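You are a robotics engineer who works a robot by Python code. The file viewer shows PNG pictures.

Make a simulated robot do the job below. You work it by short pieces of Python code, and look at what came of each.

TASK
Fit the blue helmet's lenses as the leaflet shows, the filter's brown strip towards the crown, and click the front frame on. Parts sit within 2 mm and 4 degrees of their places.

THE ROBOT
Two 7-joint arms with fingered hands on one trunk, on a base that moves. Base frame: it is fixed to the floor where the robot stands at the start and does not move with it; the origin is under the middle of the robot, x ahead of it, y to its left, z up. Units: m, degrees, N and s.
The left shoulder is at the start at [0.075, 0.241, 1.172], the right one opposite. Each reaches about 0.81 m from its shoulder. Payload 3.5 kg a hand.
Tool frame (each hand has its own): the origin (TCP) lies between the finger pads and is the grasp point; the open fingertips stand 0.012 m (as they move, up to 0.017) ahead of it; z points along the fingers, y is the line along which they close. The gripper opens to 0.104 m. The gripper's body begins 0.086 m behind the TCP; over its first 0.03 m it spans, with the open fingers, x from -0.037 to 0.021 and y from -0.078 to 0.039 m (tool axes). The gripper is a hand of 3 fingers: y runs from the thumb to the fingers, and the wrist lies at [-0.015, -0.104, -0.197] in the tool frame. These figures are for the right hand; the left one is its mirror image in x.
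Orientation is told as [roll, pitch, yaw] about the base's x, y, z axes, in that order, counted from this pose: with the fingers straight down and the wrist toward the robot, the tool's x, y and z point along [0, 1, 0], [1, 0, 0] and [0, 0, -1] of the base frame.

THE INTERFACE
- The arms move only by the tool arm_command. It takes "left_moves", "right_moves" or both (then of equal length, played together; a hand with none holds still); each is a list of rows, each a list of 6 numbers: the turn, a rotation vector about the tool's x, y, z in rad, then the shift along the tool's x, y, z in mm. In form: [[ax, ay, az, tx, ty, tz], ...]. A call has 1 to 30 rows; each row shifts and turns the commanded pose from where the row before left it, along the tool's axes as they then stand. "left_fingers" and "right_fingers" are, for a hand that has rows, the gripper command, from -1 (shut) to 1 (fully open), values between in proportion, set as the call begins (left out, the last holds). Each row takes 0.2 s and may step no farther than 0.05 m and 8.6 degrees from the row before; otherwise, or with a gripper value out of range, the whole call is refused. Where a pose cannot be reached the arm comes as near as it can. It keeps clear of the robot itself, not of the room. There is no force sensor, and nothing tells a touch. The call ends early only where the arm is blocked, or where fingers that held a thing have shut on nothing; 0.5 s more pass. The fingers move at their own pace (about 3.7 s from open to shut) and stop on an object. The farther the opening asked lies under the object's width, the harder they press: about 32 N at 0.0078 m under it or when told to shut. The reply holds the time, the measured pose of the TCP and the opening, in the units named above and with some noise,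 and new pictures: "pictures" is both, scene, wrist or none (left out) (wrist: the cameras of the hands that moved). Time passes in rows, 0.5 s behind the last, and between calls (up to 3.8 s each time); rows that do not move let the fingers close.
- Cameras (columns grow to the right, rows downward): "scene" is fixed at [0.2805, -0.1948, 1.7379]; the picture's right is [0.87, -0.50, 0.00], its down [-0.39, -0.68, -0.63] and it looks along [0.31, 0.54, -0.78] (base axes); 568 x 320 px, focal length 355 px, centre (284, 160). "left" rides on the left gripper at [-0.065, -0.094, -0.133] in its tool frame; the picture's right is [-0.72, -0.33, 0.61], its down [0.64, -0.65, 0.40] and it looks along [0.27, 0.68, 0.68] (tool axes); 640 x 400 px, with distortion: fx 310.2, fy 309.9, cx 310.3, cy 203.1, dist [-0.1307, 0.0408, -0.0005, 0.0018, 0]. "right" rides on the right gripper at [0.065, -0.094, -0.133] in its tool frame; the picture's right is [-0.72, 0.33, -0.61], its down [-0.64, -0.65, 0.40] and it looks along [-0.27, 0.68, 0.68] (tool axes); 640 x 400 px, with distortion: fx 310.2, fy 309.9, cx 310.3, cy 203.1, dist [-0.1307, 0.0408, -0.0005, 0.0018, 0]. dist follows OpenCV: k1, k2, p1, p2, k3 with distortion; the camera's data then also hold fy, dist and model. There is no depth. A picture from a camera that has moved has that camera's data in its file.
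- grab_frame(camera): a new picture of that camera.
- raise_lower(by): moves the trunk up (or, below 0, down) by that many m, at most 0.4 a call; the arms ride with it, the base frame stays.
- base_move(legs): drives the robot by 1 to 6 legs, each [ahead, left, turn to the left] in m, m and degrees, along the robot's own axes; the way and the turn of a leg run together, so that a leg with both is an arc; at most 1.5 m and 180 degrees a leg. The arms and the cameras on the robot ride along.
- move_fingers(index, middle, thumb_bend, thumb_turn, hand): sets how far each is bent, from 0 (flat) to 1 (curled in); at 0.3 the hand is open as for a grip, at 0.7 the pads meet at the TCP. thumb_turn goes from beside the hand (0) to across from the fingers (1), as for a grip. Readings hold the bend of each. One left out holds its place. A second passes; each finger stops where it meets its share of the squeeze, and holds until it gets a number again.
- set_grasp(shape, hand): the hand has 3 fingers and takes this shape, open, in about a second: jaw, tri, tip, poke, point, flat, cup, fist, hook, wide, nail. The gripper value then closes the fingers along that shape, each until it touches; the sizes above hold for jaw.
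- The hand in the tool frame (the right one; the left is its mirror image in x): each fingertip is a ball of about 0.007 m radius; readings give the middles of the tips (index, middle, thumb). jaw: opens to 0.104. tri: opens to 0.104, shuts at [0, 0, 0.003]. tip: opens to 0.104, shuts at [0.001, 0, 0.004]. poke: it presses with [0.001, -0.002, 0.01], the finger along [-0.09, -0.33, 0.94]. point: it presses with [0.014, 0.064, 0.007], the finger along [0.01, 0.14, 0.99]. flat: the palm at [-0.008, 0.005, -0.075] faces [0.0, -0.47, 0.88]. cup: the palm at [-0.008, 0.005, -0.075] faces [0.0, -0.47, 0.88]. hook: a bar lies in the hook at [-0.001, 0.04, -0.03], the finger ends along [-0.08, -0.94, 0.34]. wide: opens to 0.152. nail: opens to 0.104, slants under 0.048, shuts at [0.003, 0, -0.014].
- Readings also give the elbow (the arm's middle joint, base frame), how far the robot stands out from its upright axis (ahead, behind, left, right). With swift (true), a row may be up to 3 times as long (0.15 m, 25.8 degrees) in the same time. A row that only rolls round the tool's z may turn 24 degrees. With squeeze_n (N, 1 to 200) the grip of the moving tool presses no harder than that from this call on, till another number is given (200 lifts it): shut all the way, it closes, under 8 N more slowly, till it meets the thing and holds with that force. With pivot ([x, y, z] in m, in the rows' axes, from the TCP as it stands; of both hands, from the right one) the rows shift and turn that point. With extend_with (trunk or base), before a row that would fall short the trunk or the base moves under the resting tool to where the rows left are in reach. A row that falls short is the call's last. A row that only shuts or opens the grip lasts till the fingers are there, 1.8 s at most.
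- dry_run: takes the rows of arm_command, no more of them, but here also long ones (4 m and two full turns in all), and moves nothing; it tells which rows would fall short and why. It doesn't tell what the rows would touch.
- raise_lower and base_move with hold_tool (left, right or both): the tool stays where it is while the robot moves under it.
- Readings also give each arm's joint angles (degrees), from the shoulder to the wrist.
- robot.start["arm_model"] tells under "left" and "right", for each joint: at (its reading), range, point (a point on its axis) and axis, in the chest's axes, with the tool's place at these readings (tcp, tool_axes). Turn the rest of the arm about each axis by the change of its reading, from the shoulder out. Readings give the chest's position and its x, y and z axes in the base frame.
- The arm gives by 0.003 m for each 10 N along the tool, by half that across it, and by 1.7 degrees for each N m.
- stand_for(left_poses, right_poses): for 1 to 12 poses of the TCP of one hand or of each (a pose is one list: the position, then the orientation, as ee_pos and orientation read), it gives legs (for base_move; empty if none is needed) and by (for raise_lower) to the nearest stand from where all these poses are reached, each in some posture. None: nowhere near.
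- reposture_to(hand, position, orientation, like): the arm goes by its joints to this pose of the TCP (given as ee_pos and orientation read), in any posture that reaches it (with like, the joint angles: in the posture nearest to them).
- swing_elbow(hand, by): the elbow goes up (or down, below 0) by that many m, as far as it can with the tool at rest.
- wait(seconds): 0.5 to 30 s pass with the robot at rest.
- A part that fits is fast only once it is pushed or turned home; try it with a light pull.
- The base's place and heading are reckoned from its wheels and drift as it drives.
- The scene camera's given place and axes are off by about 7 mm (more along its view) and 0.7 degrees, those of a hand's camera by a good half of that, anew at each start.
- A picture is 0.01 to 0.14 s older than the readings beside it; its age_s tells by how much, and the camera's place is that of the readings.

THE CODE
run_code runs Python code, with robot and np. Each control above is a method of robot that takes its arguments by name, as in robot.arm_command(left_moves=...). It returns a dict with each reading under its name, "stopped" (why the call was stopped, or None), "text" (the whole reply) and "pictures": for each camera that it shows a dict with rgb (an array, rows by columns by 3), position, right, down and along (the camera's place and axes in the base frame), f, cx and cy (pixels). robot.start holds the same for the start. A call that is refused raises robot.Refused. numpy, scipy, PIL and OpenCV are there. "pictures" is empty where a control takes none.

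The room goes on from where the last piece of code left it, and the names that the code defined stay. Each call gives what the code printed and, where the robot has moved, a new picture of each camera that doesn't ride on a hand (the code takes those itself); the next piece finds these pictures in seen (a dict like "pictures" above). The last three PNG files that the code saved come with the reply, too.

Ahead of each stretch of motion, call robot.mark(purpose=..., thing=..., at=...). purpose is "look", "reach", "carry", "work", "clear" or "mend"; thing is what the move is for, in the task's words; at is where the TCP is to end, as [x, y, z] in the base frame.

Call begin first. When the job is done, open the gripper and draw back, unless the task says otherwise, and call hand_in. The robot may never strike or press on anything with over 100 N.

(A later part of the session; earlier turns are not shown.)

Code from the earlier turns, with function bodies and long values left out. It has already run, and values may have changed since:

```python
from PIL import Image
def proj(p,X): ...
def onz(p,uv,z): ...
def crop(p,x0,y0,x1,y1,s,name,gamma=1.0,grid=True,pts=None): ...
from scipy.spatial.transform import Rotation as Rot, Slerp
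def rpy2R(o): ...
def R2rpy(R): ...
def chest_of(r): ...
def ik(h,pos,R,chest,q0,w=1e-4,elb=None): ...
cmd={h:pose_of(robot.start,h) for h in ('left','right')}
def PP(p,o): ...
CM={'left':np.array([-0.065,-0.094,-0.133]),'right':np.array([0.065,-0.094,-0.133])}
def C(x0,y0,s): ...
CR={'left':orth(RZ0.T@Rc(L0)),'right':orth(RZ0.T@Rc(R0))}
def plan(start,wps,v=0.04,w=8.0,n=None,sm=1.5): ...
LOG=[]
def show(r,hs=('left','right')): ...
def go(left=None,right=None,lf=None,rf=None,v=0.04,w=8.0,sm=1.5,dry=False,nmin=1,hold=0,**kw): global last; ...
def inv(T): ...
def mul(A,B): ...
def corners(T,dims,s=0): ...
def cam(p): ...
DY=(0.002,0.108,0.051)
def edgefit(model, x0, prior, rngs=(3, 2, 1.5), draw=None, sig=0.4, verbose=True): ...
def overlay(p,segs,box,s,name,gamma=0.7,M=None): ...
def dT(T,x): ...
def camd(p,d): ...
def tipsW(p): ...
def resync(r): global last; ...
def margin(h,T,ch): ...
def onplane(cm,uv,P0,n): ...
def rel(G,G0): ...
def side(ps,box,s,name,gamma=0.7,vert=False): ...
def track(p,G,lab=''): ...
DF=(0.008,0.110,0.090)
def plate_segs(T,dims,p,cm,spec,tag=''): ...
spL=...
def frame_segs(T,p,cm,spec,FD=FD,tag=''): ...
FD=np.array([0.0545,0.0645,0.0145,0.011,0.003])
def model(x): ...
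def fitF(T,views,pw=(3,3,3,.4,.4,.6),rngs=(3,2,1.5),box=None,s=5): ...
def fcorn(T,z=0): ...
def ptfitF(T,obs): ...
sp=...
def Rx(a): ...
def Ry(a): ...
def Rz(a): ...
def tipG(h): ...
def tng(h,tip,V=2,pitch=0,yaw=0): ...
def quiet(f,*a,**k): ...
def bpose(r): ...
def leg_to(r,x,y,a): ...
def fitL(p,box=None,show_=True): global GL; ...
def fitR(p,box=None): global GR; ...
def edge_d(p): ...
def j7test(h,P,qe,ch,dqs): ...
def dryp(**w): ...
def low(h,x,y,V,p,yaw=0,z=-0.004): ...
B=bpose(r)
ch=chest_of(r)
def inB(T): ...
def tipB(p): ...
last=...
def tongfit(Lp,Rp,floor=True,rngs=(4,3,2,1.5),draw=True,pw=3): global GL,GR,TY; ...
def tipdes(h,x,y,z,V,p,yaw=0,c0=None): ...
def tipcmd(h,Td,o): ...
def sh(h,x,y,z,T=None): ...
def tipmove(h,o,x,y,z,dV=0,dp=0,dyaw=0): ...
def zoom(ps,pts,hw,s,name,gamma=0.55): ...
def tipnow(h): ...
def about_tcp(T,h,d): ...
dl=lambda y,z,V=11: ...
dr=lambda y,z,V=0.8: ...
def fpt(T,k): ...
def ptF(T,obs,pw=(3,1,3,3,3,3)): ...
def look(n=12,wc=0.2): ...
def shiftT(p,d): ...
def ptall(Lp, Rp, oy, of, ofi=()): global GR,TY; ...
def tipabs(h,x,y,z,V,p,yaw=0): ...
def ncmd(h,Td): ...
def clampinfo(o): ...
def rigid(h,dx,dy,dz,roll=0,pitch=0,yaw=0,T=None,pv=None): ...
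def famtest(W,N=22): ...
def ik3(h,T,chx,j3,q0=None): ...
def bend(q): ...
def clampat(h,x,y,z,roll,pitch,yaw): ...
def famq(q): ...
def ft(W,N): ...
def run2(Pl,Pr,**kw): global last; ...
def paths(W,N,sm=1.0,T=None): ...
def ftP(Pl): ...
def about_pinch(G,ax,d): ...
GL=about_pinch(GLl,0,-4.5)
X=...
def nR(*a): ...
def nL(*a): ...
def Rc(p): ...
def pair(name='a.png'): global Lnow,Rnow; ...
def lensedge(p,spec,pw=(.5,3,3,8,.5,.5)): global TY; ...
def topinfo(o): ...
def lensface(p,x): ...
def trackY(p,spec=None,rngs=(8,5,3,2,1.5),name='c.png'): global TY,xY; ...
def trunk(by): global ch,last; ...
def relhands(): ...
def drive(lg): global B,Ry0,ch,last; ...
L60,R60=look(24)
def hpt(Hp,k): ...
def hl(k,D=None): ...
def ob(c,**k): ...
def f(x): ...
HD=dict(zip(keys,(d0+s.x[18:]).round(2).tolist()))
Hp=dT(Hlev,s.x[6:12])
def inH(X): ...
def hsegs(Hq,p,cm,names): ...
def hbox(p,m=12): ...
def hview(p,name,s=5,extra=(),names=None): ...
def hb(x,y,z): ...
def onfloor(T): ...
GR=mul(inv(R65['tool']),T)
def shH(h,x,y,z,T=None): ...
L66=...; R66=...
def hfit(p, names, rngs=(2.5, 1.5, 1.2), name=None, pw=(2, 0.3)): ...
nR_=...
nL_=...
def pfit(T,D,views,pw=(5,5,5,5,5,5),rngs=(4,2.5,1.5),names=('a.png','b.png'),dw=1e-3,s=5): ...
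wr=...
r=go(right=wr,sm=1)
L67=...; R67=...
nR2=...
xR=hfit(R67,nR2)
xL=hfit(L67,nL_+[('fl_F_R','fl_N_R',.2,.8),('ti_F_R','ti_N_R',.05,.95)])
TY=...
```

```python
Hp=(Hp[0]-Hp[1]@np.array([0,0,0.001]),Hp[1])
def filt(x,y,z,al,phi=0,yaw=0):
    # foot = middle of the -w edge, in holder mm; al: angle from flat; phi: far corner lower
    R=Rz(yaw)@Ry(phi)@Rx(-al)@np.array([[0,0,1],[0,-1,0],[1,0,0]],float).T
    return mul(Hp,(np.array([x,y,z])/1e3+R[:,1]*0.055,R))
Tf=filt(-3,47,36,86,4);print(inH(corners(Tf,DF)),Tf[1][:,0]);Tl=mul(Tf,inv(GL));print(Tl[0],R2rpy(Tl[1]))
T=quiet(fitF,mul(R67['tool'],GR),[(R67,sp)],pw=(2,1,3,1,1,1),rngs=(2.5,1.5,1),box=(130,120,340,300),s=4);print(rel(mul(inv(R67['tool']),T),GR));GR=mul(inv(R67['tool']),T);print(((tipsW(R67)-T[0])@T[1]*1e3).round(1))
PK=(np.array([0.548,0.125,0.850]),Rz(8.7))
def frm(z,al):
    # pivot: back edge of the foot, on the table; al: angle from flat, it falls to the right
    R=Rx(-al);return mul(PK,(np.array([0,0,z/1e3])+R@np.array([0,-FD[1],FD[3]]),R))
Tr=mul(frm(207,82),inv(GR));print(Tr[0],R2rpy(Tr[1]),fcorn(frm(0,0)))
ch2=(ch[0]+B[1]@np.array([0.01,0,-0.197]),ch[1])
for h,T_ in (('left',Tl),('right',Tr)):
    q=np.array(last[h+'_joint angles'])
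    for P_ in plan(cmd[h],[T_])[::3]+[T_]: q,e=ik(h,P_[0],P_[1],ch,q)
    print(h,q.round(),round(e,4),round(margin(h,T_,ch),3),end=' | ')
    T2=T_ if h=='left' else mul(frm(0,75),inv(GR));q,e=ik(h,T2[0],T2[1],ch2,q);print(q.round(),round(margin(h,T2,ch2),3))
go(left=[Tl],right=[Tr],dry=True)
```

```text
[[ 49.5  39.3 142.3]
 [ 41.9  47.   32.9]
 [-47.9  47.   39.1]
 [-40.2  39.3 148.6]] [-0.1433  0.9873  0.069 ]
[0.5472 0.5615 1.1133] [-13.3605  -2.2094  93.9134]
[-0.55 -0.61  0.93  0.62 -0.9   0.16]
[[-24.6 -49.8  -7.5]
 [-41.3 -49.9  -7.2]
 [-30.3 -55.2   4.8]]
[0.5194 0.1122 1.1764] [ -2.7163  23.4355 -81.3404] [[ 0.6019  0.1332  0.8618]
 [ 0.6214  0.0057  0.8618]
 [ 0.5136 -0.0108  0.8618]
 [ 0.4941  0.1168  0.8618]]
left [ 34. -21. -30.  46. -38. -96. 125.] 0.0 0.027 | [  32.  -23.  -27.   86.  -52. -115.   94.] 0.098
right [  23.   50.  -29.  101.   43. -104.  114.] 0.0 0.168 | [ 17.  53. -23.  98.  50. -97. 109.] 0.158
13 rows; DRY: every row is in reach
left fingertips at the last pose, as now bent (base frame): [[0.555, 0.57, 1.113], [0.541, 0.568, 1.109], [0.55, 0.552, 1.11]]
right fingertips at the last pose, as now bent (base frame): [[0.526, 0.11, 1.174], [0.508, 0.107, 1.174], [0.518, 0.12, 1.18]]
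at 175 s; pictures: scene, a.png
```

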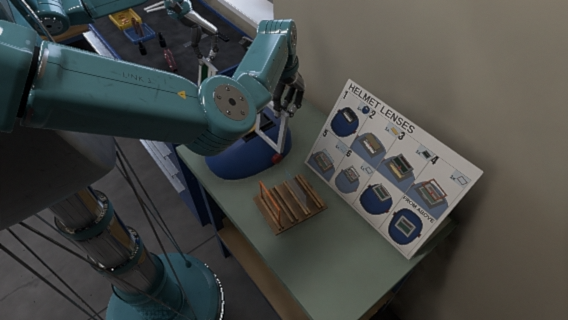

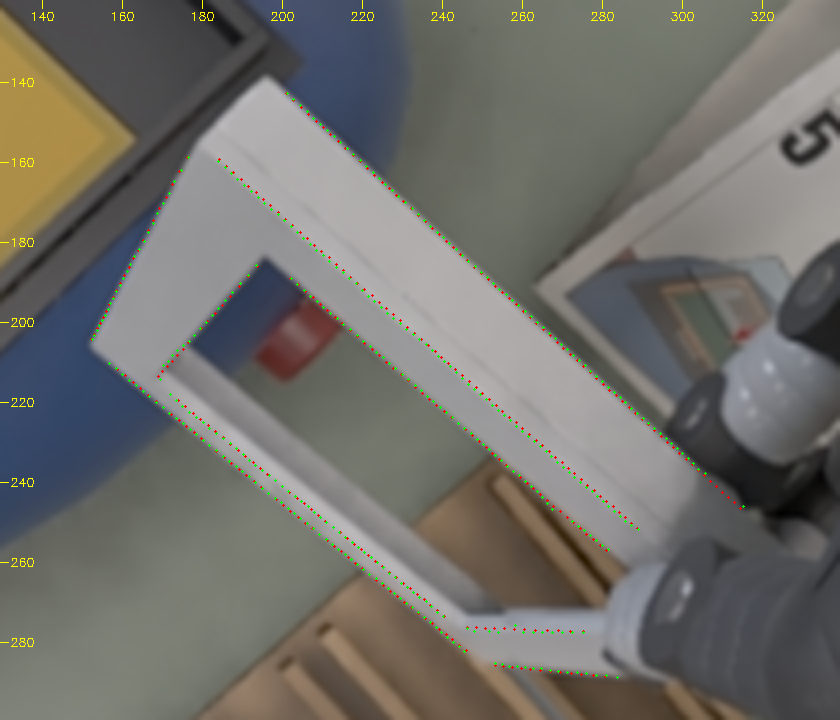

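```python
def famn(q):
    q=q.copy()
    if q[5]>0: q[4]+=180;q[5]*=-1;q[6]+=180
    q[4]=(q[4]+180)%360-180;q[6]=(q[6]+120)%360-120;return q.round().astype(int).tolist()
def byTip(tipH,tipT,rpy):
    R=Hp[1]@rpy2R(rpy);return (Hp[0]+Hp[1]@np.array(tipH)/1e3-R@np.array(tipT),R)
Tend=byTip((-5,-64,23),(0,-0.06,0.002),(-15,0,90))
for dz in (0.1,0.15,0.197):
    c2=(ch[0]+np.array([0,0,-dz]),ch[1])
    for nm,T_ in (('stand',mul(filt(0,47,0,86),inv(GL))),('end',Tend)):
        print(dz,nm,round(margin('left',T_,c2),3),[famn(ik3('left',T_,c2,j3)) for j3 in (-30,-60,-90)])
    Te=PP((0.55,0.0,0.865),(0,5,-81));print('   right end',round(margin('right',Te,c2),3))
```

```text
0.1 stand 0.065 [[28, -21, -30, 66, -45, -104, 116], [43, -7, -60, 66, -6, -114, 137], [61, -2, -90, 66, 32, -109, 158]]
0.1 end -0.015 [[50, -30, -30, 11, -31, -82, 143], [53, -28, -60, 11, 0, -83, 146], [56, -27, -90, 11, 31, -82, 149]]
   right end 0.021
0.15 stand 0.083 [[30, -21, -30, 73, -47, -111, 110], [47, -5, -60, 73, -3, -122, 135], [67, 1, -90, 73, 38, -115, 159]]
0.15 end 0.006 [[47, -29, -30, 28, -32, -95, 135], [53, -23, -60, 28, 1, -98, 143], [61, -37, -90, -6, 35, -80, 141]]
   right end 0.055
0.197 stand 0.096 [[33, -22, -30, 78, -48, -117, 104], [52, -4, -60, 78, 1, -128, 134], [73, 2, -90, 78, 45, -118, 161]]
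0.197 end 0.024 [[43, -27, -30, 44, -35, -105, 127], [53, -18, -60, 44, 2, -109, 141], [66, -15, -90, 44, 40, -104, 155]]
   right end 0.084
at 175 s; pictures: none, as the robot has not moved
```

```python
def flatp(x,y,z,al,L=0.045,phi=0):
    # foot = middle of the far long edge; cols n (up when flat), w, u (to the foot)
    R=Rx(phi)@Ry(al)@np.array([[0,0,1],[0,-1,0],[1,0,0]],float).T
    return mul(Hp,(np.array([x,y,z])/1e3-R[:,2]*L,R))
tests={'stand':mul(filt(0,47,0,86),inv(GL)),'end':Tend,'gask':PP((0.505,0.27,0.945),(0,0,0)),'clear':PP((0.59,0.27,0.94),(0,0,0)),'clearup':PP((0.59,0.27,1.08),(0,-15,0)),'tilt':byTip((-20,0,65),(0,0,0),(0,-50,0)),'frame':byTip((0,0,12),(0,0,0),(0,0,0))}
for sy in (-0.17,-0.22):
  for dz in (0.13,0.17):
    c2=(ch[0]+B[1]@np.array([0.005,sy,-dz]),ch[1])
    print(sy,dz,[(nm,round(float(margin('left',T_,c2)),3),famn(ik3('left',T_,c2,-45))[1:]) for nm,T_ in tests.items()])
def fakecam(h,T):
    q=dict(R67 if h=='right' else L67);q['position']=T[0]+T[1]@CM[h];q['right'],q['down'],q['along']=(T[1]@CR[h]).T;return q
for rp in ((25,10,45),(20,15,60),(10,10,70),(30,20,40)):
    T_=PP((0.52,0.03,1.05),rp);print(rp,proj(fakecam('right',T_),[Hp[0],Hp[0]+[0,0,0.12],(0.5,0.27,0.95),(0.59,0.27,0.95)]).round().tolist(),fcorn(mul(T_,GR)).round(2).tolist(),famn(ik3('right',T_,c2,-45)))
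```

```text
-0.17 0.13 [('stand', 0.152, [18, -45, 96, -9, -116, 120]), ('end', 0.077, [6, -45, 71, -11, -104, 128]), ('gask', 0.107, [-7, -45, 82, -20, -65, 40]), ('clear', 0.045, [-12, -45, 57, -13, -56, 43]), ('clearup', 0.133, [-8, -45, 91, -22, -70, 39]), ('tilt', 0.153, [31, -45, 96, -74, -42, 106]), ('frame', 0.126, [28, -45, 88, 14, -62, 43])]
-0.17 0.17 [('stand', 0.167, [19, -45, 100, -6, -122, 118]), ('end', 0.096, [7, -45, 78, -10, -111, 125]), ('gask', 0.13, [-7, -45, 90, -19, -73, 38]), ('clear', 0.066, [-11, -45, 67, -11, -64, 41]), ('clearup', 0.149, [-9, -45, 95, -20, -77, 37]), ('tilt', 0.185, [35, -45, 105, -64, -45, 96]), ('frame', 0.147, [30, -45, 95, 17, -68, 44])]
-0.22 0.13 [('stand', 0.162, [27, -45, 99, -2, -113, 121]), ('end', 0.09, [14, -45, 76, -7, -103, 127]), ('gask', 0.132, [2, -45, 90, -14, -66, 40]), ('clear', 0.068, [-4, -45, 67, -7, -58, 40]), ('clearup', 0.16, [1, -45, 99, -15, -71, 39]), ('tilt', 0.154, [39, -45, 97, -75, -42, 114]), ('frame', 0.127, [35, -45, 89, 20, -57, 41])]
-0.22 0.17 [('stand', 0.177, [29, -45, 103, 2, -119, 120]), ('end', 0.11, [16, -45, 83, -5, -110, 125]), ('gask', 0.157, [2, -45, 98, -13, -74, 38]), ('clear', 0.09, [-2, -45, 76, -5, -66, 39]), ('clearup', 0.177, [1, -45, 103, -13, -79, 37]), ('tilt', 0.186, [43, -45, 106, -65, -44, 105]), ('frame', 0.148, [38, -45, 95, 23, -63, 42])]
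(25, 10, 45) [[211.0, -13.0], [205.0, -110.0], [195.0, 110.0], [268.0, 99.0]] [[0.44, 0.13, 0.98], [0.47, 0.08, 1.1], [0.53, 0.01, 1.05], [0.5, 0.06, 0.93]] [31, 61, -45, 105, 87, -60, 2]
(20, 15, 60) [[300.0, -42.0], [320.0, -147.0], [250.0, 79.0], [325.0, 86.0]] [[0.42, 0.1, 0.97], [0.46, 0.07, 1.09], [0.54, 0.01, 1.05], [0.5, 0.04, 0.93]] [37, 53, -45, 101, 84, -76, -9]
(10, 10, 70) [[349.0, -11.0], [393.0, -90.0], [277.0, 82.0], [344.0, 109.0]] [[0.42, 0.08, 0.95], [0.44, 0.06, 1.08], [0.54, 0.02, 1.05], [0.52, 0.04, 0.93]] [35, 55, -45, 107, 80, -72, -20]
(30, 20, 40) [[179.0, -38.0], [141.0, -163.0], [186.0, 104.0], [258.0, 77.0]] [[0.44, 0.14, 0.99], [0.49, 0.09, 1.1], [0.53, 0.01, 1.05], [0.48, 0.06, 0.94]] [34, 56, -45, 100, 87, -70, 11]
at 175 s; pictures: none, as the robot has not moved
```

```python
for sx,sy,tn in ((0,-0.22,15),(0,-0.26,15),(0,-0.24,10)):
  Bn=mul(B,(np.array([sx,sy,0]),Rz(tn)));print(Bn[0],edge_d(Bn[0]),'left rides to',inH(mul(Bn,mul(inv(B),cmd['left']))[0]),'right',mul(Bn,mul(inv(B),cmd['right']))[0])
  for dz in (0,0.12):
    c2=mul(Bn,(np.array([0,0,1.567-dz]),np.eye(3)))
    print('  ',dz,[(nm,round(float(margin('left',T_,c2)),3),famn(ik3('left',T_,c2,-35))[1:]) for nm,T_ in tests.items() if dz or nm in ('stand','end')])
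print({k:np.round(v,3) for k,v in X.items()} if isinstance(X,dict) else 'X overwritten')
c=C(0,0,2);print('leaflet foot',onz(cam(L60),c(931,279),0.85),onz(cam(R60),c(972,738),0.85))
```

```text
[0.1111 0.2036 0.    ] 0.3067630890258987 left rides to [-97.7  36.  153.1] right [0.6301 0.2767 1.1272]
   0 [('stand', 0.037, [-5, -35, 52, -29, -77, 114]), ('end', -0.039, [-17, -35, 11, -31, -56, 133])]
   0.12 [('stand', 0.095, [-1, -35, 78, -24, -98, 102]), ('end', 0.027, [-12, -35, 46, -26, -85, 116]), ('gask', 0.081, [-18, -35, 73, -20, -54, 17]), ('clear', 0.013, [-25, -35, 36, -16, -41, 27]), ('clearup', 0.104, [-22, -35, 81, -21, -56, 15]), ('tilt', 0.102, [16, -35, 80, -98, -16, 118]), ('frame', 0.062, [7, -35, 65, 15, -54, 15])]
[0.1175 0.1641 0.    ] 0.30661336521242577 left rides to [-97.2  -4.  153.1] right [0.6366 0.2372 1.1272]
   0 [('stand', 0.04, [0, -35, 54, -25, -75, 112]), ('end', -0.034, [-13, -35, 11, -29, -54, 130])]
   0.12 [('stand', 0.098, [5, -35, 79, -19, -96, 101]), ('end', 0.033, [-7, -35, 50, -23, -85, 113]), ('gask', 0.096, [-12, -35, 78, -14, -56, 15]), ('clear', 0.027, [-19, -35, 47, -10, -45, 20]), ('clearup', 0.12, [-16, -35, 86, -15, -58, 14]), ('tilt', 0.099, [21, -35, 79, -104, -15, 129]), ('frame', 0.059, [12, -35, 64, 21, -52, 11])]
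[0.1143 0.1839 0.    ] 0.3066882271191622 left rides to [-74.3 -20.6 153. ] right [0.6377 0.2114 1.1272]
   0 [('stand', 0.055, [4, -35, 62, -24, -80, 115]), ('end', -0.021, [-12, -35, 11, -28, -57, 133])]
   0.12 [('stand', 0.116, [9, -35, 85, -18, -101, 104]), ('end', 0.048, [-3, -35, 58, -22, -90, 115]), ('gask', 0.102, [-11, -35, 80, -17, -57, 20]), ('clear', 0.035, [-17, -35, 51, -12, -48, 25]), ('clearup', 0.128, [-14, -35, 89, -18, -60, 19]), ('tilt', 0.114, [24, -35, 84, -92, -21, 119]), ('frame', 0.079, [17, -35, 72, 19, -54, 18])]
X overwritten
leaflet foot [0.6922 0.3709 0.85  ] [ 0.758  -0.0502  0.85  ]
at 175 s; pictures: none, as the robot has not moved
```

```python
for rp in ((45,0,25),(40,0,40),(55,0,20),(30,-10,40)):
  for z in (1.2,1.08):
    T_=PP((0.50,0.02,z),rp);print(rp,z,proj(fakecam('right',T_),[Hp[0],Hp[0]+[0,0,0.12],(0.5,0.27,0.95),(0.59,0.27,0.95)]).round().tolist(),fcorn(mul(T_,GR)).max(0).round(2),fcorn(mul(T_,GR)).min(0).round(2))
robot.mark(purpose='carry',thing='filter',at=cmd['left'][0].tolist())
B0=B;r=robot.base_move(legs=[[0.005,-0.22,0]],hold_tool='left');last=r;B=bpose(r);ch=chest_of(r);cmd['right']=mul(B,mul(inv(B0),cmd['right']));LOG.append((r,dict(cmd)));show(r);print(r['robot x, y, heading'],r['chest position'])
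L68,R68=look();fitL(L68);hview(L68,'a.png')
```

```text
(45, 0, 25) 1.2 [[171.0, 178.0], [149.0, 128.0], [206.0, 274.0], [250.0, 241.0]] [0.5  0.16 1.27] [ 0.47 -0.    1.1 ]
(45, 0, 25) 1.08 [[149.0, 128.0], [122.0, 65.0], [179.0, 220.0], [233.0, 186.0]] [0.5  0.16 1.15] [ 0.47 -0.    0.98]
(40, 0, 40) 1.2 [[219.0, 144.0], [208.0, 92.0], [228.0, 243.0], [277.0, 222.0]] [0.51 0.15 1.26] [ 0.43 -0.    1.1 ]
(40, 0, 40) 1.08 [[208.0, 92.0], [195.0, 27.0], [212.0, 187.0], [272.0, 166.0]] [0.51 0.15 1.14] [ 0.43 -0.    0.98]
(55, 0, 20) 1.2 [[181.0, 217.0], [152.0, 173.0], [227.0, 303.0], [266.0, 264.0]] [0.5  0.16 1.28] [ 0.48 -0.    1.12]
(55, 0, 20) 1.08 [[152.0, 173.0], [118.0, 117.0], [191.0, 254.0], [239.0, 212.0]] [0.5  0.16 1.16] [ 0.48 -0.    1.  ]
(30, -10, 40) 1.2 [[190.0, 152.0], [190.0, 98.0], [187.0, 251.0], [241.0, 238.0]] [0.51 0.15 1.25] [ 0.44 -0.    1.1 ]
(30, -10, 40) 1.08 [[190.0, 98.0], [192.0, 32.0], [185.0, 189.0], [248.0, 180.0]] [0.51 0.15 1.13] [ 0.44 -0.    0.98]
t 180.0 stopped None
  left [0.5174 0.6544 1.1254] [-18.9, 17.8, 4.2] err mm [ 5.1 -2.3  0.2] deg [ 0.3  0.1 -0. ] w 0.0012 q [26.5, 36.2, -11.1, 64.1, 57.0, -72.9, -6.3] 
    tips [[-0.0055, 0.007, 0.0028], [0.0117, 0.0073, 0.003], [0.0001, -0.0119, 0.0025]] bend [0.7, 0.7, 0.68, 1.0]
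  right [0.6389 0.1374 1.1273] [-1.8, 24.7, 10.6] err mm [-0.7  0.4  0.1] deg [ 0.   0.  -0.4] w 0.0 q [50.4, 17.3, -59.5, 63.5, 40.9, -77.1, 36.1] 
    tips [[0.0061, 0.0044, 0.0031], [-0.011, 0.0045, 0.0048], [0.0, -0.008, 0.0019]] bend [0.71, 0.71, 0.68, 1.0]
[0.1193, 0.2008, 9.3] [0.1194, 0.2023, 1.5671]
filter change [-0.02 -0.41 -1.41  0.74 -0.26 -0.19] tip [-0.0333  0.0058  0.1201] pads [[8.0, 47.6, -17.7], [9.3, 42.1, -33.9], [-10.5, 46.6, -24.5]]
a.png (np.int64(348), np.int64(112), np.int64(541), np.int64(283))
at 180 s; pictures: scene, a.png
```

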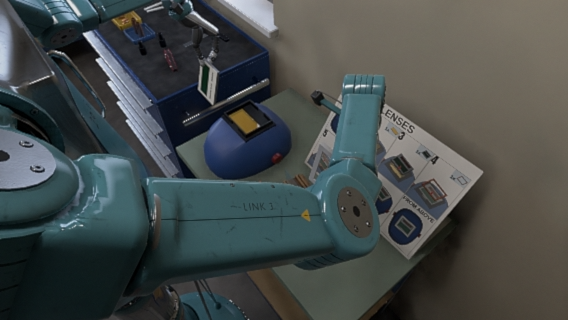

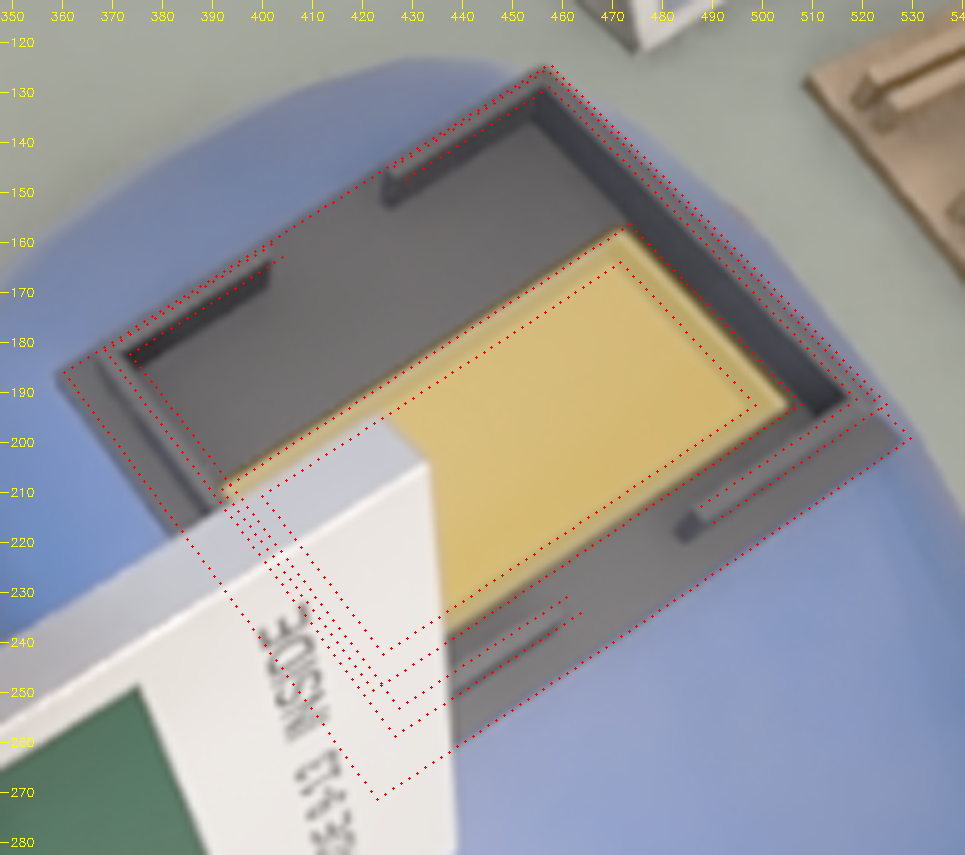

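```python
L68,R68=resync(last)
def Hupdate(p,x):
    global Hp
    D=shiftT(p,x)[1];Hq=mul(inv(D),Hp);e=Rot.from_matrix(Hq[1]).as_euler('xyz',degrees=True);print('holder moved',inH(Hq[0]),'rpy',e.round(2));Hp=(Hq[0],Rz(e[2]))
x=hfit(L68,nL_+[('ti_F_R','ti_N_R',.05,.95)],rngs=(4,2.5,1.5));Hupdate(L68,x)
Tf=filt(-3,47,27,86,4);Tl=mul(Tf,inv(GL));Tr=PP((0.52,0.02,1.18),(36,0,48))
print(proj(fakecam('right',Tr),[Hp[0],(0.5,0.27,0.95),(0.59,0.27,0.95)]).round())
Pl=plan(cmd['left'],[Tl]);print([inH(corners(mul(T_,GL),DF))[:,2].min() for T_ in Pl])
robot.mark(purpose='carry',thing='filter',at=Tl[0].tolist())
r=go(left=[Tl],right=[Tr])
if r:
    L69,R69=look(20,0.4);fitL(L69,box=(280,170,470,350));hview(L69,'a.png',4);crop(R69,100,0,400,260,4,'c.png',0.6);print(inH(corners(mul(L69['tool'],GL),DF)))
```

```text
left cam shift [ 3.5  -0.95  3.89 -0.21  0.07 -0.09] [51, 14, 11, 14, 14, 13, 13, 8, 3, 39]
holder moved [0.2 3.3 4.3] rpy [-0.04 -0.37  8.42]
[[233. 120.]
 [224. 223.]
 [278. 210.]]
[np.float64(47.6), np.float64(44.2), np.float64(40.5), np.float64(37.2), np.float64(34.2), np.float64(31.5), np.float64(29.3), np.float64(27.4), np.float64(25.9), np.float64(24.8), np.float64(24.2), np.float64(23.9), np.float64(23.9)]
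13 rows t 183.0 stopped None
  left [0.5484 0.5645 1.1092] [-14.0, -2.5, 93.9] err mm [ 0.2 -0.1  0.6] deg [ 0.  -0.1 -0.1] w 0.0022 q [19.2, 7.7, -21.5, 80.9, -27.7, -92.8, 105.5] 
    tips [[-0.0055, 0.007, 0.0028], [0.0079, 0.0068, 0.0028], [0.0001, -0.0119, 0.0025]] bend [0.7, 0.7, 0.68, 1.0]
  right [0.5191 0.0202 1.1827] [36.0, -0.1, 48.0] err mm [-0.9  0.2  2.7] deg [ 0.1 -0.1 -0. ] w 0.0002 q [17.1, 54.2, -32.2, 90.9, 103.8, -59.5, -24.7] 
    tips [[0.0061, 0.0044, 0.0031], [-0.0101, 0.0059, 0.0035], [0.0, -0.008, 0.0019]] bend [0.71, 0.71, 0.68, 1.0]
filter change [-0.46 -0.71  0.77 -0.07 -1.01 -0.41] tip [-0.034   0.0042  0.121 ] pads [[7.7, 48.4, -18.5], [8.2, 44.3, -31.3], [-10.8, 47.2, -25.0]]
a.png (np.int64(324), np.int64(250), np.int64(582), np.int64(400))
[[ 50.2  38.4 133.1]
 [ 42.8  45.2  23.5]
 [-46.9  47.   29.7]
 [-39.6  40.3 139.2]]
at 183 s; pictures: scene, b.png, a.png, c.png
```

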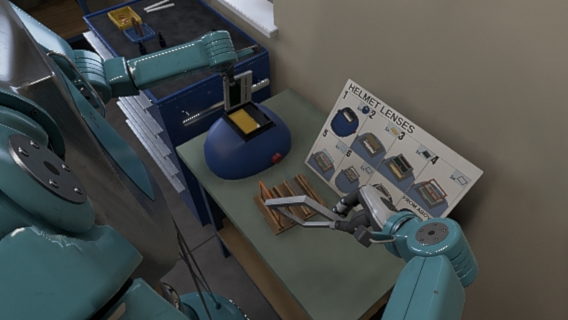

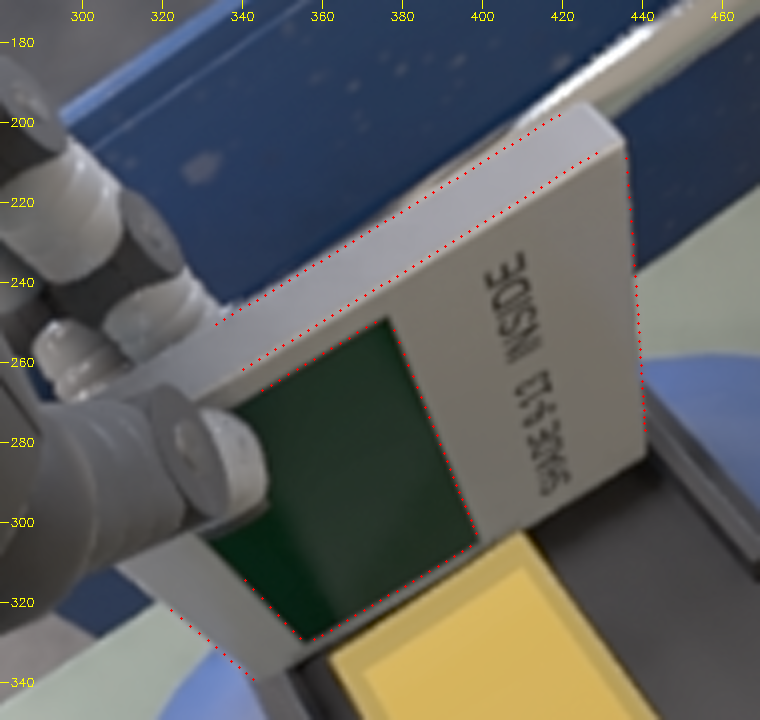

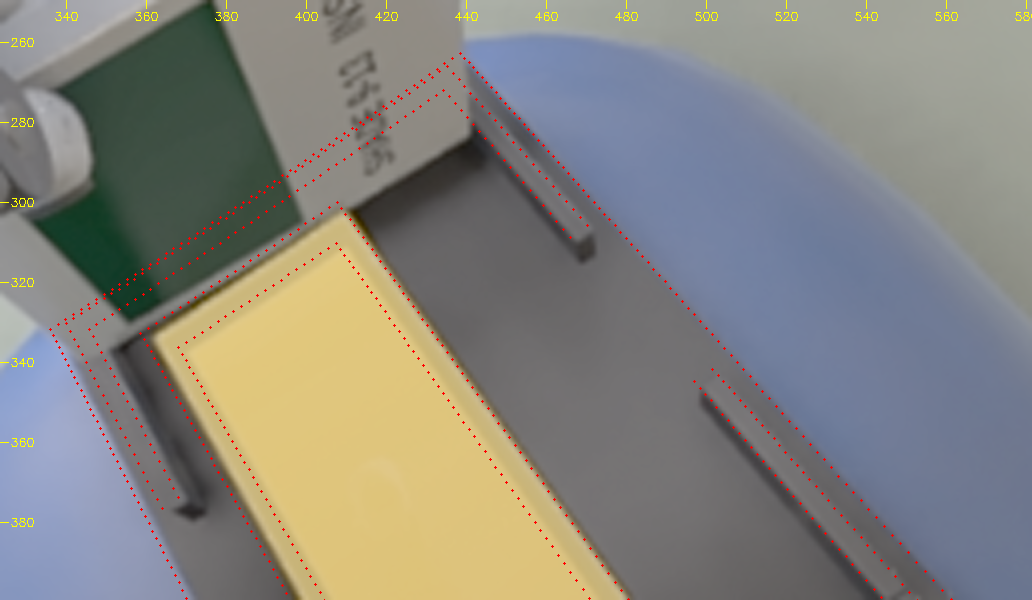

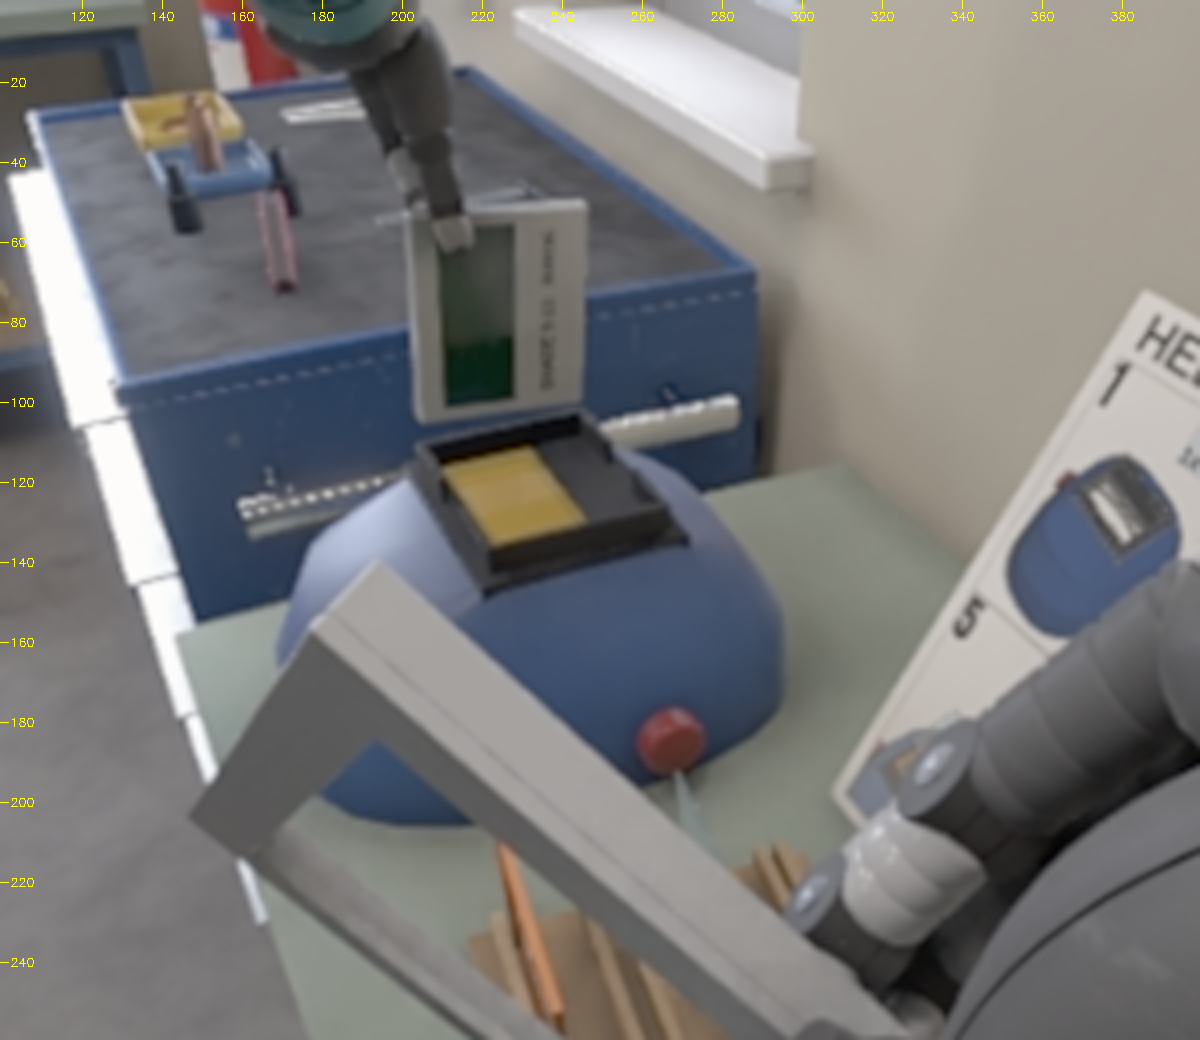

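```python
nL69=[('fl_F_L','fl_F_R',.1,.75),('fl_N_L','fl_N_R',.15,.45),('ti_F_L','nti_F_L',.4,.95),('bi_F_L','nbi_F_L',.45,.95),('ti_F_R','nti_F_R',.2,.95),('bi_F_R','nbi_F_R',.25,.9),('ti_N_L','nti_N_L',.25,.9),('bi_N_L','nbi_N_L',.25,.9)]
nL67=nL_[:7]+[('ti_F_R','ti_N_R',.05,.95),('bi_F_R','bi_N_R',.04,.3),('fl_F_R','fl_N_R',.05,.95),('to_F_L','to_N_L',.05,.3)]
nR67=nR2+[('to_F_R','to_N_R',.1,.9)]
VW=[(R67,nR67,[('top',.05,.93,-1),('left',.05,.95,-1),('bot',.07,.95,-1)],0),(L67,nL67,[('top',.1,.95,-1),('right',.05,.95,-1),('bot',.05,.8,-1)],0),(R66,nR_,[],0),(L68,nL67,[('top',.1,.95,-1),('right',.05,.95,-1),('bot',.05,.75,-1)],1),(L69,nL69,[('top',.05,.72,-1),('bot',.5,.95,-1)],1)]
HA=(np.array([0.5743,0.5235,0.9734]),Rz(8.5));kk=['ix','iy','t','h','fx','fy'];HD0=dict(HD)
Yloc=(np.array([-0.012,0.0,-0.0011]),np.array([[0,0,-1],[0,1,0],[1,0,0]],float).T)
def model(x):
    HD.update({k:HD0[k]+x[7+i] for i,k in enumerate(kk)});o=[]
    for i,(p,nm,ys,g) in enumerate(VW):
        Hq=dT(HA,[x[0]+g*x[4],x[1]+g*x[5],x[2],0,0,x[3]+g*x[6]]);cm=camd(p,x[16+6*i:22+6*i])
        o+=hsegs(Hq,p,cm,nm)+plate_segs(mul(dT(Hq,[x[13],x[14],0,0,0,x[15]]),Yloc),DY,p,cm,ys,'y')
    return o
x0=np.zeros(16+6*len(VW));x0[5]=1.5
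x,sd,M=edgefit(model,x0,lambda x:np.r_[x[7:13]/2,x[13:16]/.7,(x[16:].reshape(-1,6)/np.array([.8,.8,.8,.2,.2,.2])).ravel()],(3,2,1.5))
print(x[:16].round(2),sd[:16].round(2),x[16:].reshape(-1,6).round(1));ms=model(x);print(HD)
overlay(L69,ms,hbox(L69),4,'a.png',0.5,M=M);overlay(R67,ms,hbox(R67),5,'b.png',0.5,M=M)
Hp=dT(HA,[x[0]+x[4],x[1]+x[5],x[2],0,0,x[3]+x[6]]);x69=x[-6:];Yloc=mul(dT((np.zeros(3),np.eye(3)),[x[13],x[14],0,0,0,x[15]]),Yloc)
print(Hp[0],inH(corners(mul(shiftT(L69,x69)[1],mul(L69['tool'],GL)),DF)))
```

```text
fl_N_Lfl_N_R:66/-0.01/0.10 fl_N_Lfl_F_L:53/1.10/0.01 fl_F_Lfl_F_R:64/-0.13/0.20 fl_N_Rfl_F_R:32/0.41/0.10 ti_F_Lti_N_L:51/0.00/0.00 ti_F_Lnti_F_L:18/-0.09/0.00 bi_F_Lnbi_F_L:17/0.11/0.00 bi_F_Lbi_N_L:13/0.19/0.00 ti_F_Rnti_F_R:17/-0.01/0.00 bi_F_Rnbi_F_R:14/-0.21/0.00 to_F_Rto_N_R:43/0.30/0.10 ytop:54/0.02/0.01 yleft:27/-0.03/0.01 ybot:57/0.12/0.01 fl_N_Lfl_N_R:51/-0.10/0.10 fl_F_Lfl_N_L:14/-0.20/0.00 fl_F_Lfl_F_R:11/-0.12/0.00 ti_F_Lnti_F_L:14/-0.09/0.00 bi_F_Lnbi_F_L:14/0.11/0.00 ti_F_Rnti_F_R:13/-0.10/0.00 bi_F_Rnbi_F_R:13/-0.01/0.00 ti_F_Rti_N_R:39/0.07/0.00 bi_F_Rbi_N_R:10/0.07/0.00 fl_F_Rfl_N_R:2/-0.05/0.05 to_F_Lto_N_L:11/0.10/0.00 ytop:41/0.01/0.00 yright:21/-0.03/0.00 ybot:38/-0.09/0.01 fl_N_Lfl_N_R:76/-0.12/0.09 fl_N_Lfl_F_L:62/-0.18/0.11 fl_F_Lfl_F_R:41/-0.12/0.10 fl_N_Rfl_F_R:12/0.10/0.05 ti_F_Lti_N_L:52/-0.12/0.10 ti_F_Lnti_F_L:19/0.01/0.00 bi_F_Lnbi_F_L:18/0.22/0.00 bi_F_Lbi_N_L:14/0.02/0.05 fl_N_Lfl_N_R:51/-0.10/0.09 fl_F_Lfl_N_L:14/-0.19/0.09 fl_F_Lfl_F_R:11/-0.10/0.00 ti_F_Lnti_F_L:14/-0.08/0.00 bi_F_Lnbi_F_L:14/0.08/0.05 ti_F_Rnti_F_R:14/-0.06/0.05 bi_F_Rnbi_F_R:13/-0.01/0.00 ti_F_Rti_N_R:39/0.09/0.07 bi_F_Rbi_N_R:10/0.02/0.00 fl_F_Rfl_N_R:2/-0.04/0.05 to_F_Lto_N_L:11/0.20/0.01 ytop:41/0.01/0.00 yright:21/-0.00/0.10 ybot:35/-0.09/0.10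 fl_F_Lfl_F_R:58/-0.10/0.18 fl_N_Lfl_N_R:23/-0.04/0.02 ti_F_Lnti_F_L:13/-0.16/0.01 bi_F_Lnbi_F_L:12/-0.06/0.05 ti_F_Rnti_F_R:26/0.09/0.01 bi_F_Rnbi_F_R:21/-0.01/0.01 ti_N_Lnti_N_L:15/0.33/0.10 bi_N_Lnbi_N_L:3/0.22/0.00 ytop:47/0.11/0.01 ybot:30/0.24/0.01
[-0.04  0.37  1.33 -0.07  0.74  2.48 -0.09  0.26  0.72 -1.06 -0.27  0.28  0.23 -0.07  0.01  0.07] [0.76 0.69 0.69 0.13 1.14 1.44 0.21 0.11 0.13 0.23 0.19 0.12 0.15 0.08 0.13 0.14] [[-0.8 -0.1  0.3 -0.  -0.1 -0.1]
 [ 0.3 -0.2  0.6  0.   0.   0.1]
 [ 0.   0.1  0.2 -0.  -0.1 -0.1]
 [ 0.   0.   0.3 -0.   0.   0. ]
 [-0.8 -0.9 -1.1  0.1 -0.1 -0. ]]
{'ix': np.float64(45.89579218059009), 'iy': np.float64(56.133095339411454), 't': np.float64(2.8412321372469203), 'h': np.float64(14.108533314297869), 'nw': 16.24, 'fx': np.float64(56.68342618680125), 'fy': np.float64(66.82214851411402), 'r1': 13.91, 'r0': -38.44, 'ry': 54.23, 'w1': 8.56, 'w0': -33.01, 'wy': 47.67, 'rd': 2.17}
[0.5746 0.5264 0.9747] [[ 49.5  39.4 136.8]
 [ 42.1  46.4  27.3]
 [-47.7  48.   33.4]
 [-40.2  41.  143. ]]
at 183 s; pictures: a.png, b.png
```

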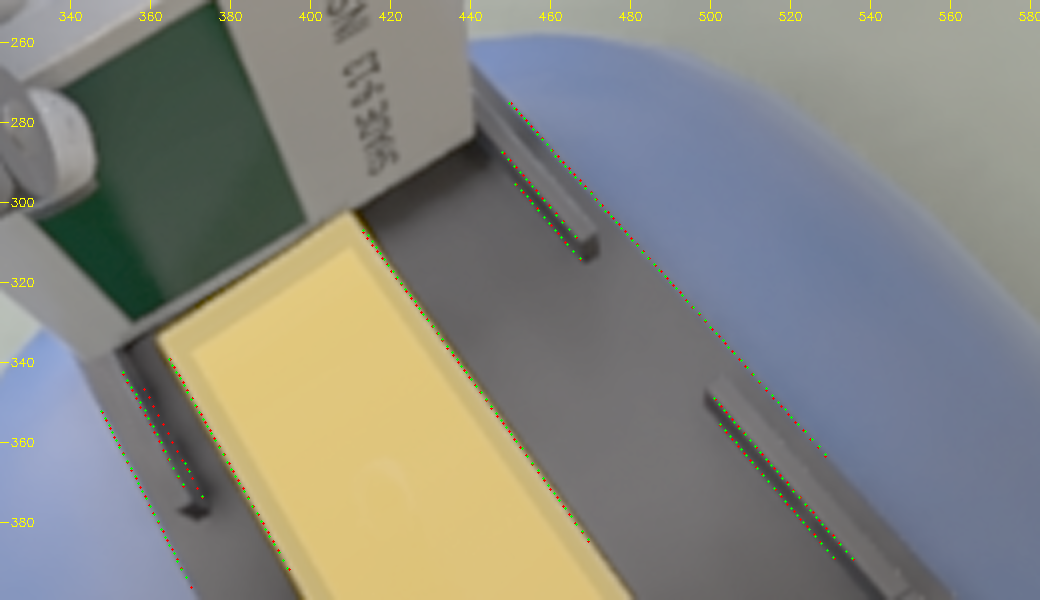

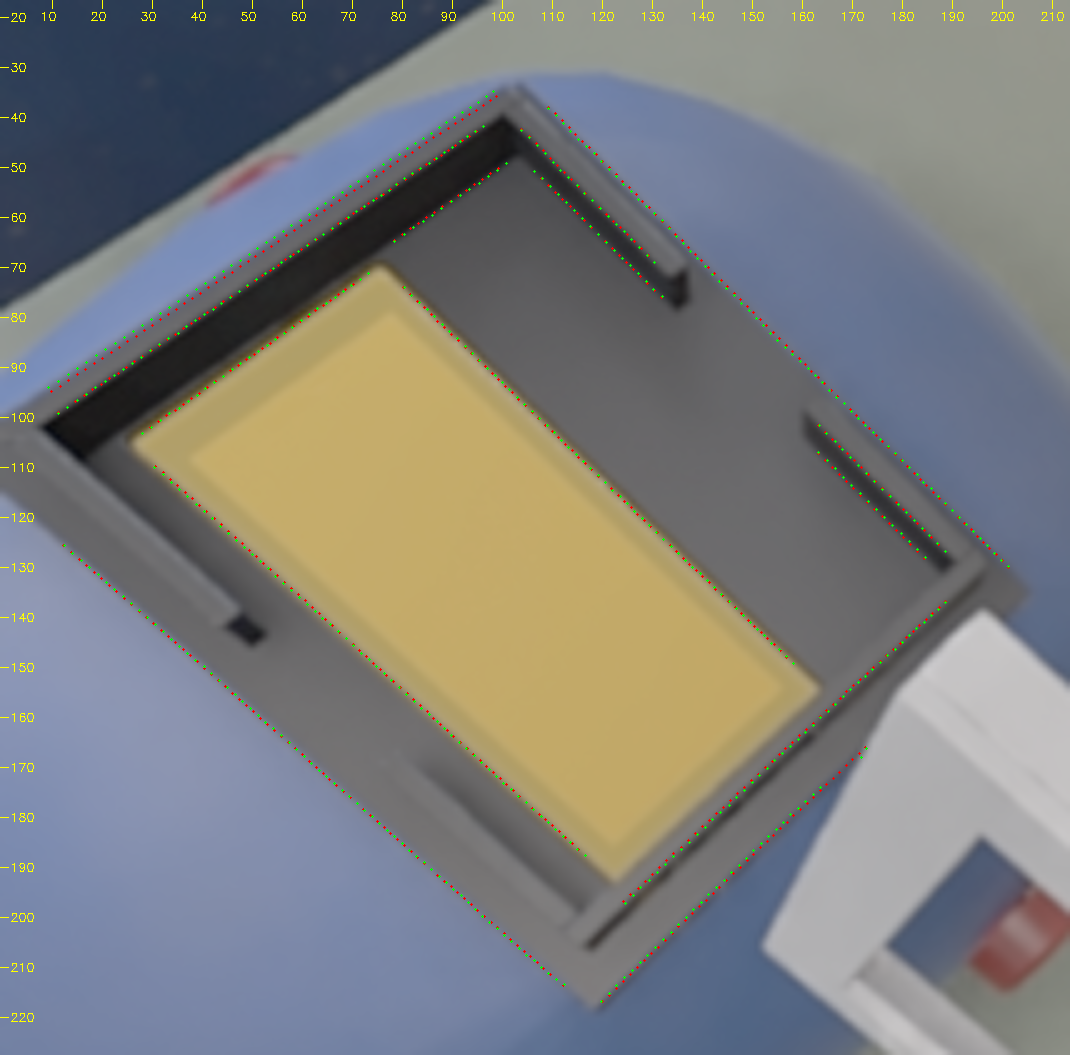

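```python
import inspect
L,R=look()
Image.fromarray(L['rgb']).resize((1280,800),Image.BICUBIC).save('a.png')
Image.fromarray(R['rgb']).resize((1280,800),Image.BICUBIC).save('b.png')
s=robot.grab_frame(camera='scene')['pictures']['scene'];Image.fromarray(s['rgb']).resize((1136,640),Image.BICUBIC).save('c.png')
T=mul(L['tool'],GL);print([inH(c) for c in corners(T,DF)])
print(cmd['left'][0],R2rpy(cmd['left'][1]),GL)
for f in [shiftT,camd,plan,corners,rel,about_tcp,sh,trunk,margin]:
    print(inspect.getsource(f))
print(nL69,nR67,spL)
```

```text
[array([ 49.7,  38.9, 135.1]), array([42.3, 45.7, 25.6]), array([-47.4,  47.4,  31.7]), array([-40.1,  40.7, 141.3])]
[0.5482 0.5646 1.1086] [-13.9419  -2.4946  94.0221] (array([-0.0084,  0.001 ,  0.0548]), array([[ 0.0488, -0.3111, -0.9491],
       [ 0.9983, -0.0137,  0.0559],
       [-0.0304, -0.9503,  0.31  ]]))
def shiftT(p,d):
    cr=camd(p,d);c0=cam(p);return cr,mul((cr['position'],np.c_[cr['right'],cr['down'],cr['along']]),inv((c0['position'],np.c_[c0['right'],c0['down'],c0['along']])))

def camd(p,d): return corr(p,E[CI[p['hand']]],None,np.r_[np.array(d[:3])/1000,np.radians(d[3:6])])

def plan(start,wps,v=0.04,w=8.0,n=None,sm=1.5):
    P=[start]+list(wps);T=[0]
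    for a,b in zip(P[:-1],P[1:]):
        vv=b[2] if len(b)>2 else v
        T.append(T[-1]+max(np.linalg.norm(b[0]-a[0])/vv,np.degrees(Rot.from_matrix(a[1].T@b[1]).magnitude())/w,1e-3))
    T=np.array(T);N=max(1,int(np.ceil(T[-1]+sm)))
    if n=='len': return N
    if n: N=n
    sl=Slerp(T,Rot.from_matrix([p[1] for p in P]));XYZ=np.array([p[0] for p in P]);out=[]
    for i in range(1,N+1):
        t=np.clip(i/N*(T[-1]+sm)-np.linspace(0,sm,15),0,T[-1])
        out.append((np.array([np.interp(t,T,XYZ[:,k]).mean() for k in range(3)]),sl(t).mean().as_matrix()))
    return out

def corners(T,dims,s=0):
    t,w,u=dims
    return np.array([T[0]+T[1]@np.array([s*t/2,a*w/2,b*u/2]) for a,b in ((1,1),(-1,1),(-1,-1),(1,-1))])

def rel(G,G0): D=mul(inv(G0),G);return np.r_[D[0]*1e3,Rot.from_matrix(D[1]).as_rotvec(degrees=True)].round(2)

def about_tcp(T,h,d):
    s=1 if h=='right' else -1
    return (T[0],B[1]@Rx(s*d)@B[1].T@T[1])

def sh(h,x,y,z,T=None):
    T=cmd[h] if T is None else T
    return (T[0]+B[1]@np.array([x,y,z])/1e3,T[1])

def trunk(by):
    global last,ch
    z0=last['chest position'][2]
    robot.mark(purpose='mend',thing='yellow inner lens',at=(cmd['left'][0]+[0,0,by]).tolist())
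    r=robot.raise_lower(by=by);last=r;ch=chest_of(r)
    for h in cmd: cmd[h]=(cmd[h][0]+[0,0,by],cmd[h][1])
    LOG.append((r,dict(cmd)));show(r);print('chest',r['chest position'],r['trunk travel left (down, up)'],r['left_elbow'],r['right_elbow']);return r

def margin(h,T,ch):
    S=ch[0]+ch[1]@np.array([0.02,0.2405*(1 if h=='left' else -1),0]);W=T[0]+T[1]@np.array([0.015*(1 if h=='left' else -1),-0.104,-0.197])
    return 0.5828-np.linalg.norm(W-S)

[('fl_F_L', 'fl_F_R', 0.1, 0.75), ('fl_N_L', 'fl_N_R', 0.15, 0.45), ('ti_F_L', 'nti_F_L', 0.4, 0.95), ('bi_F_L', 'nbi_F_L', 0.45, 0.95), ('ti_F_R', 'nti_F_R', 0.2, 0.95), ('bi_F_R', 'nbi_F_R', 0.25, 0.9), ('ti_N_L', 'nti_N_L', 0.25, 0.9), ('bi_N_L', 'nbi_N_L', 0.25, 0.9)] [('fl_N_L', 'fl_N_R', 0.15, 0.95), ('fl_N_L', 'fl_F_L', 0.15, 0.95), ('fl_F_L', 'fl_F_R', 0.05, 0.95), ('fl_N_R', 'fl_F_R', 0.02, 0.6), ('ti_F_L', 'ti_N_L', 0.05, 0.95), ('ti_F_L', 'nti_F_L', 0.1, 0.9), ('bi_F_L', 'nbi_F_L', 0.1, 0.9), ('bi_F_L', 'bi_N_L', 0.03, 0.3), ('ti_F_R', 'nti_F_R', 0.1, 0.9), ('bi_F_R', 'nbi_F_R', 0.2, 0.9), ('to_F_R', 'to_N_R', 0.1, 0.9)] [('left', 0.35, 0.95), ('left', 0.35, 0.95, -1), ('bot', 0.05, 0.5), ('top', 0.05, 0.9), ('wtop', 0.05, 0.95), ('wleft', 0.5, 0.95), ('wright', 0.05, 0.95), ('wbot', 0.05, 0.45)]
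at 183 s; pictures: a.png, b.png, c.png
```

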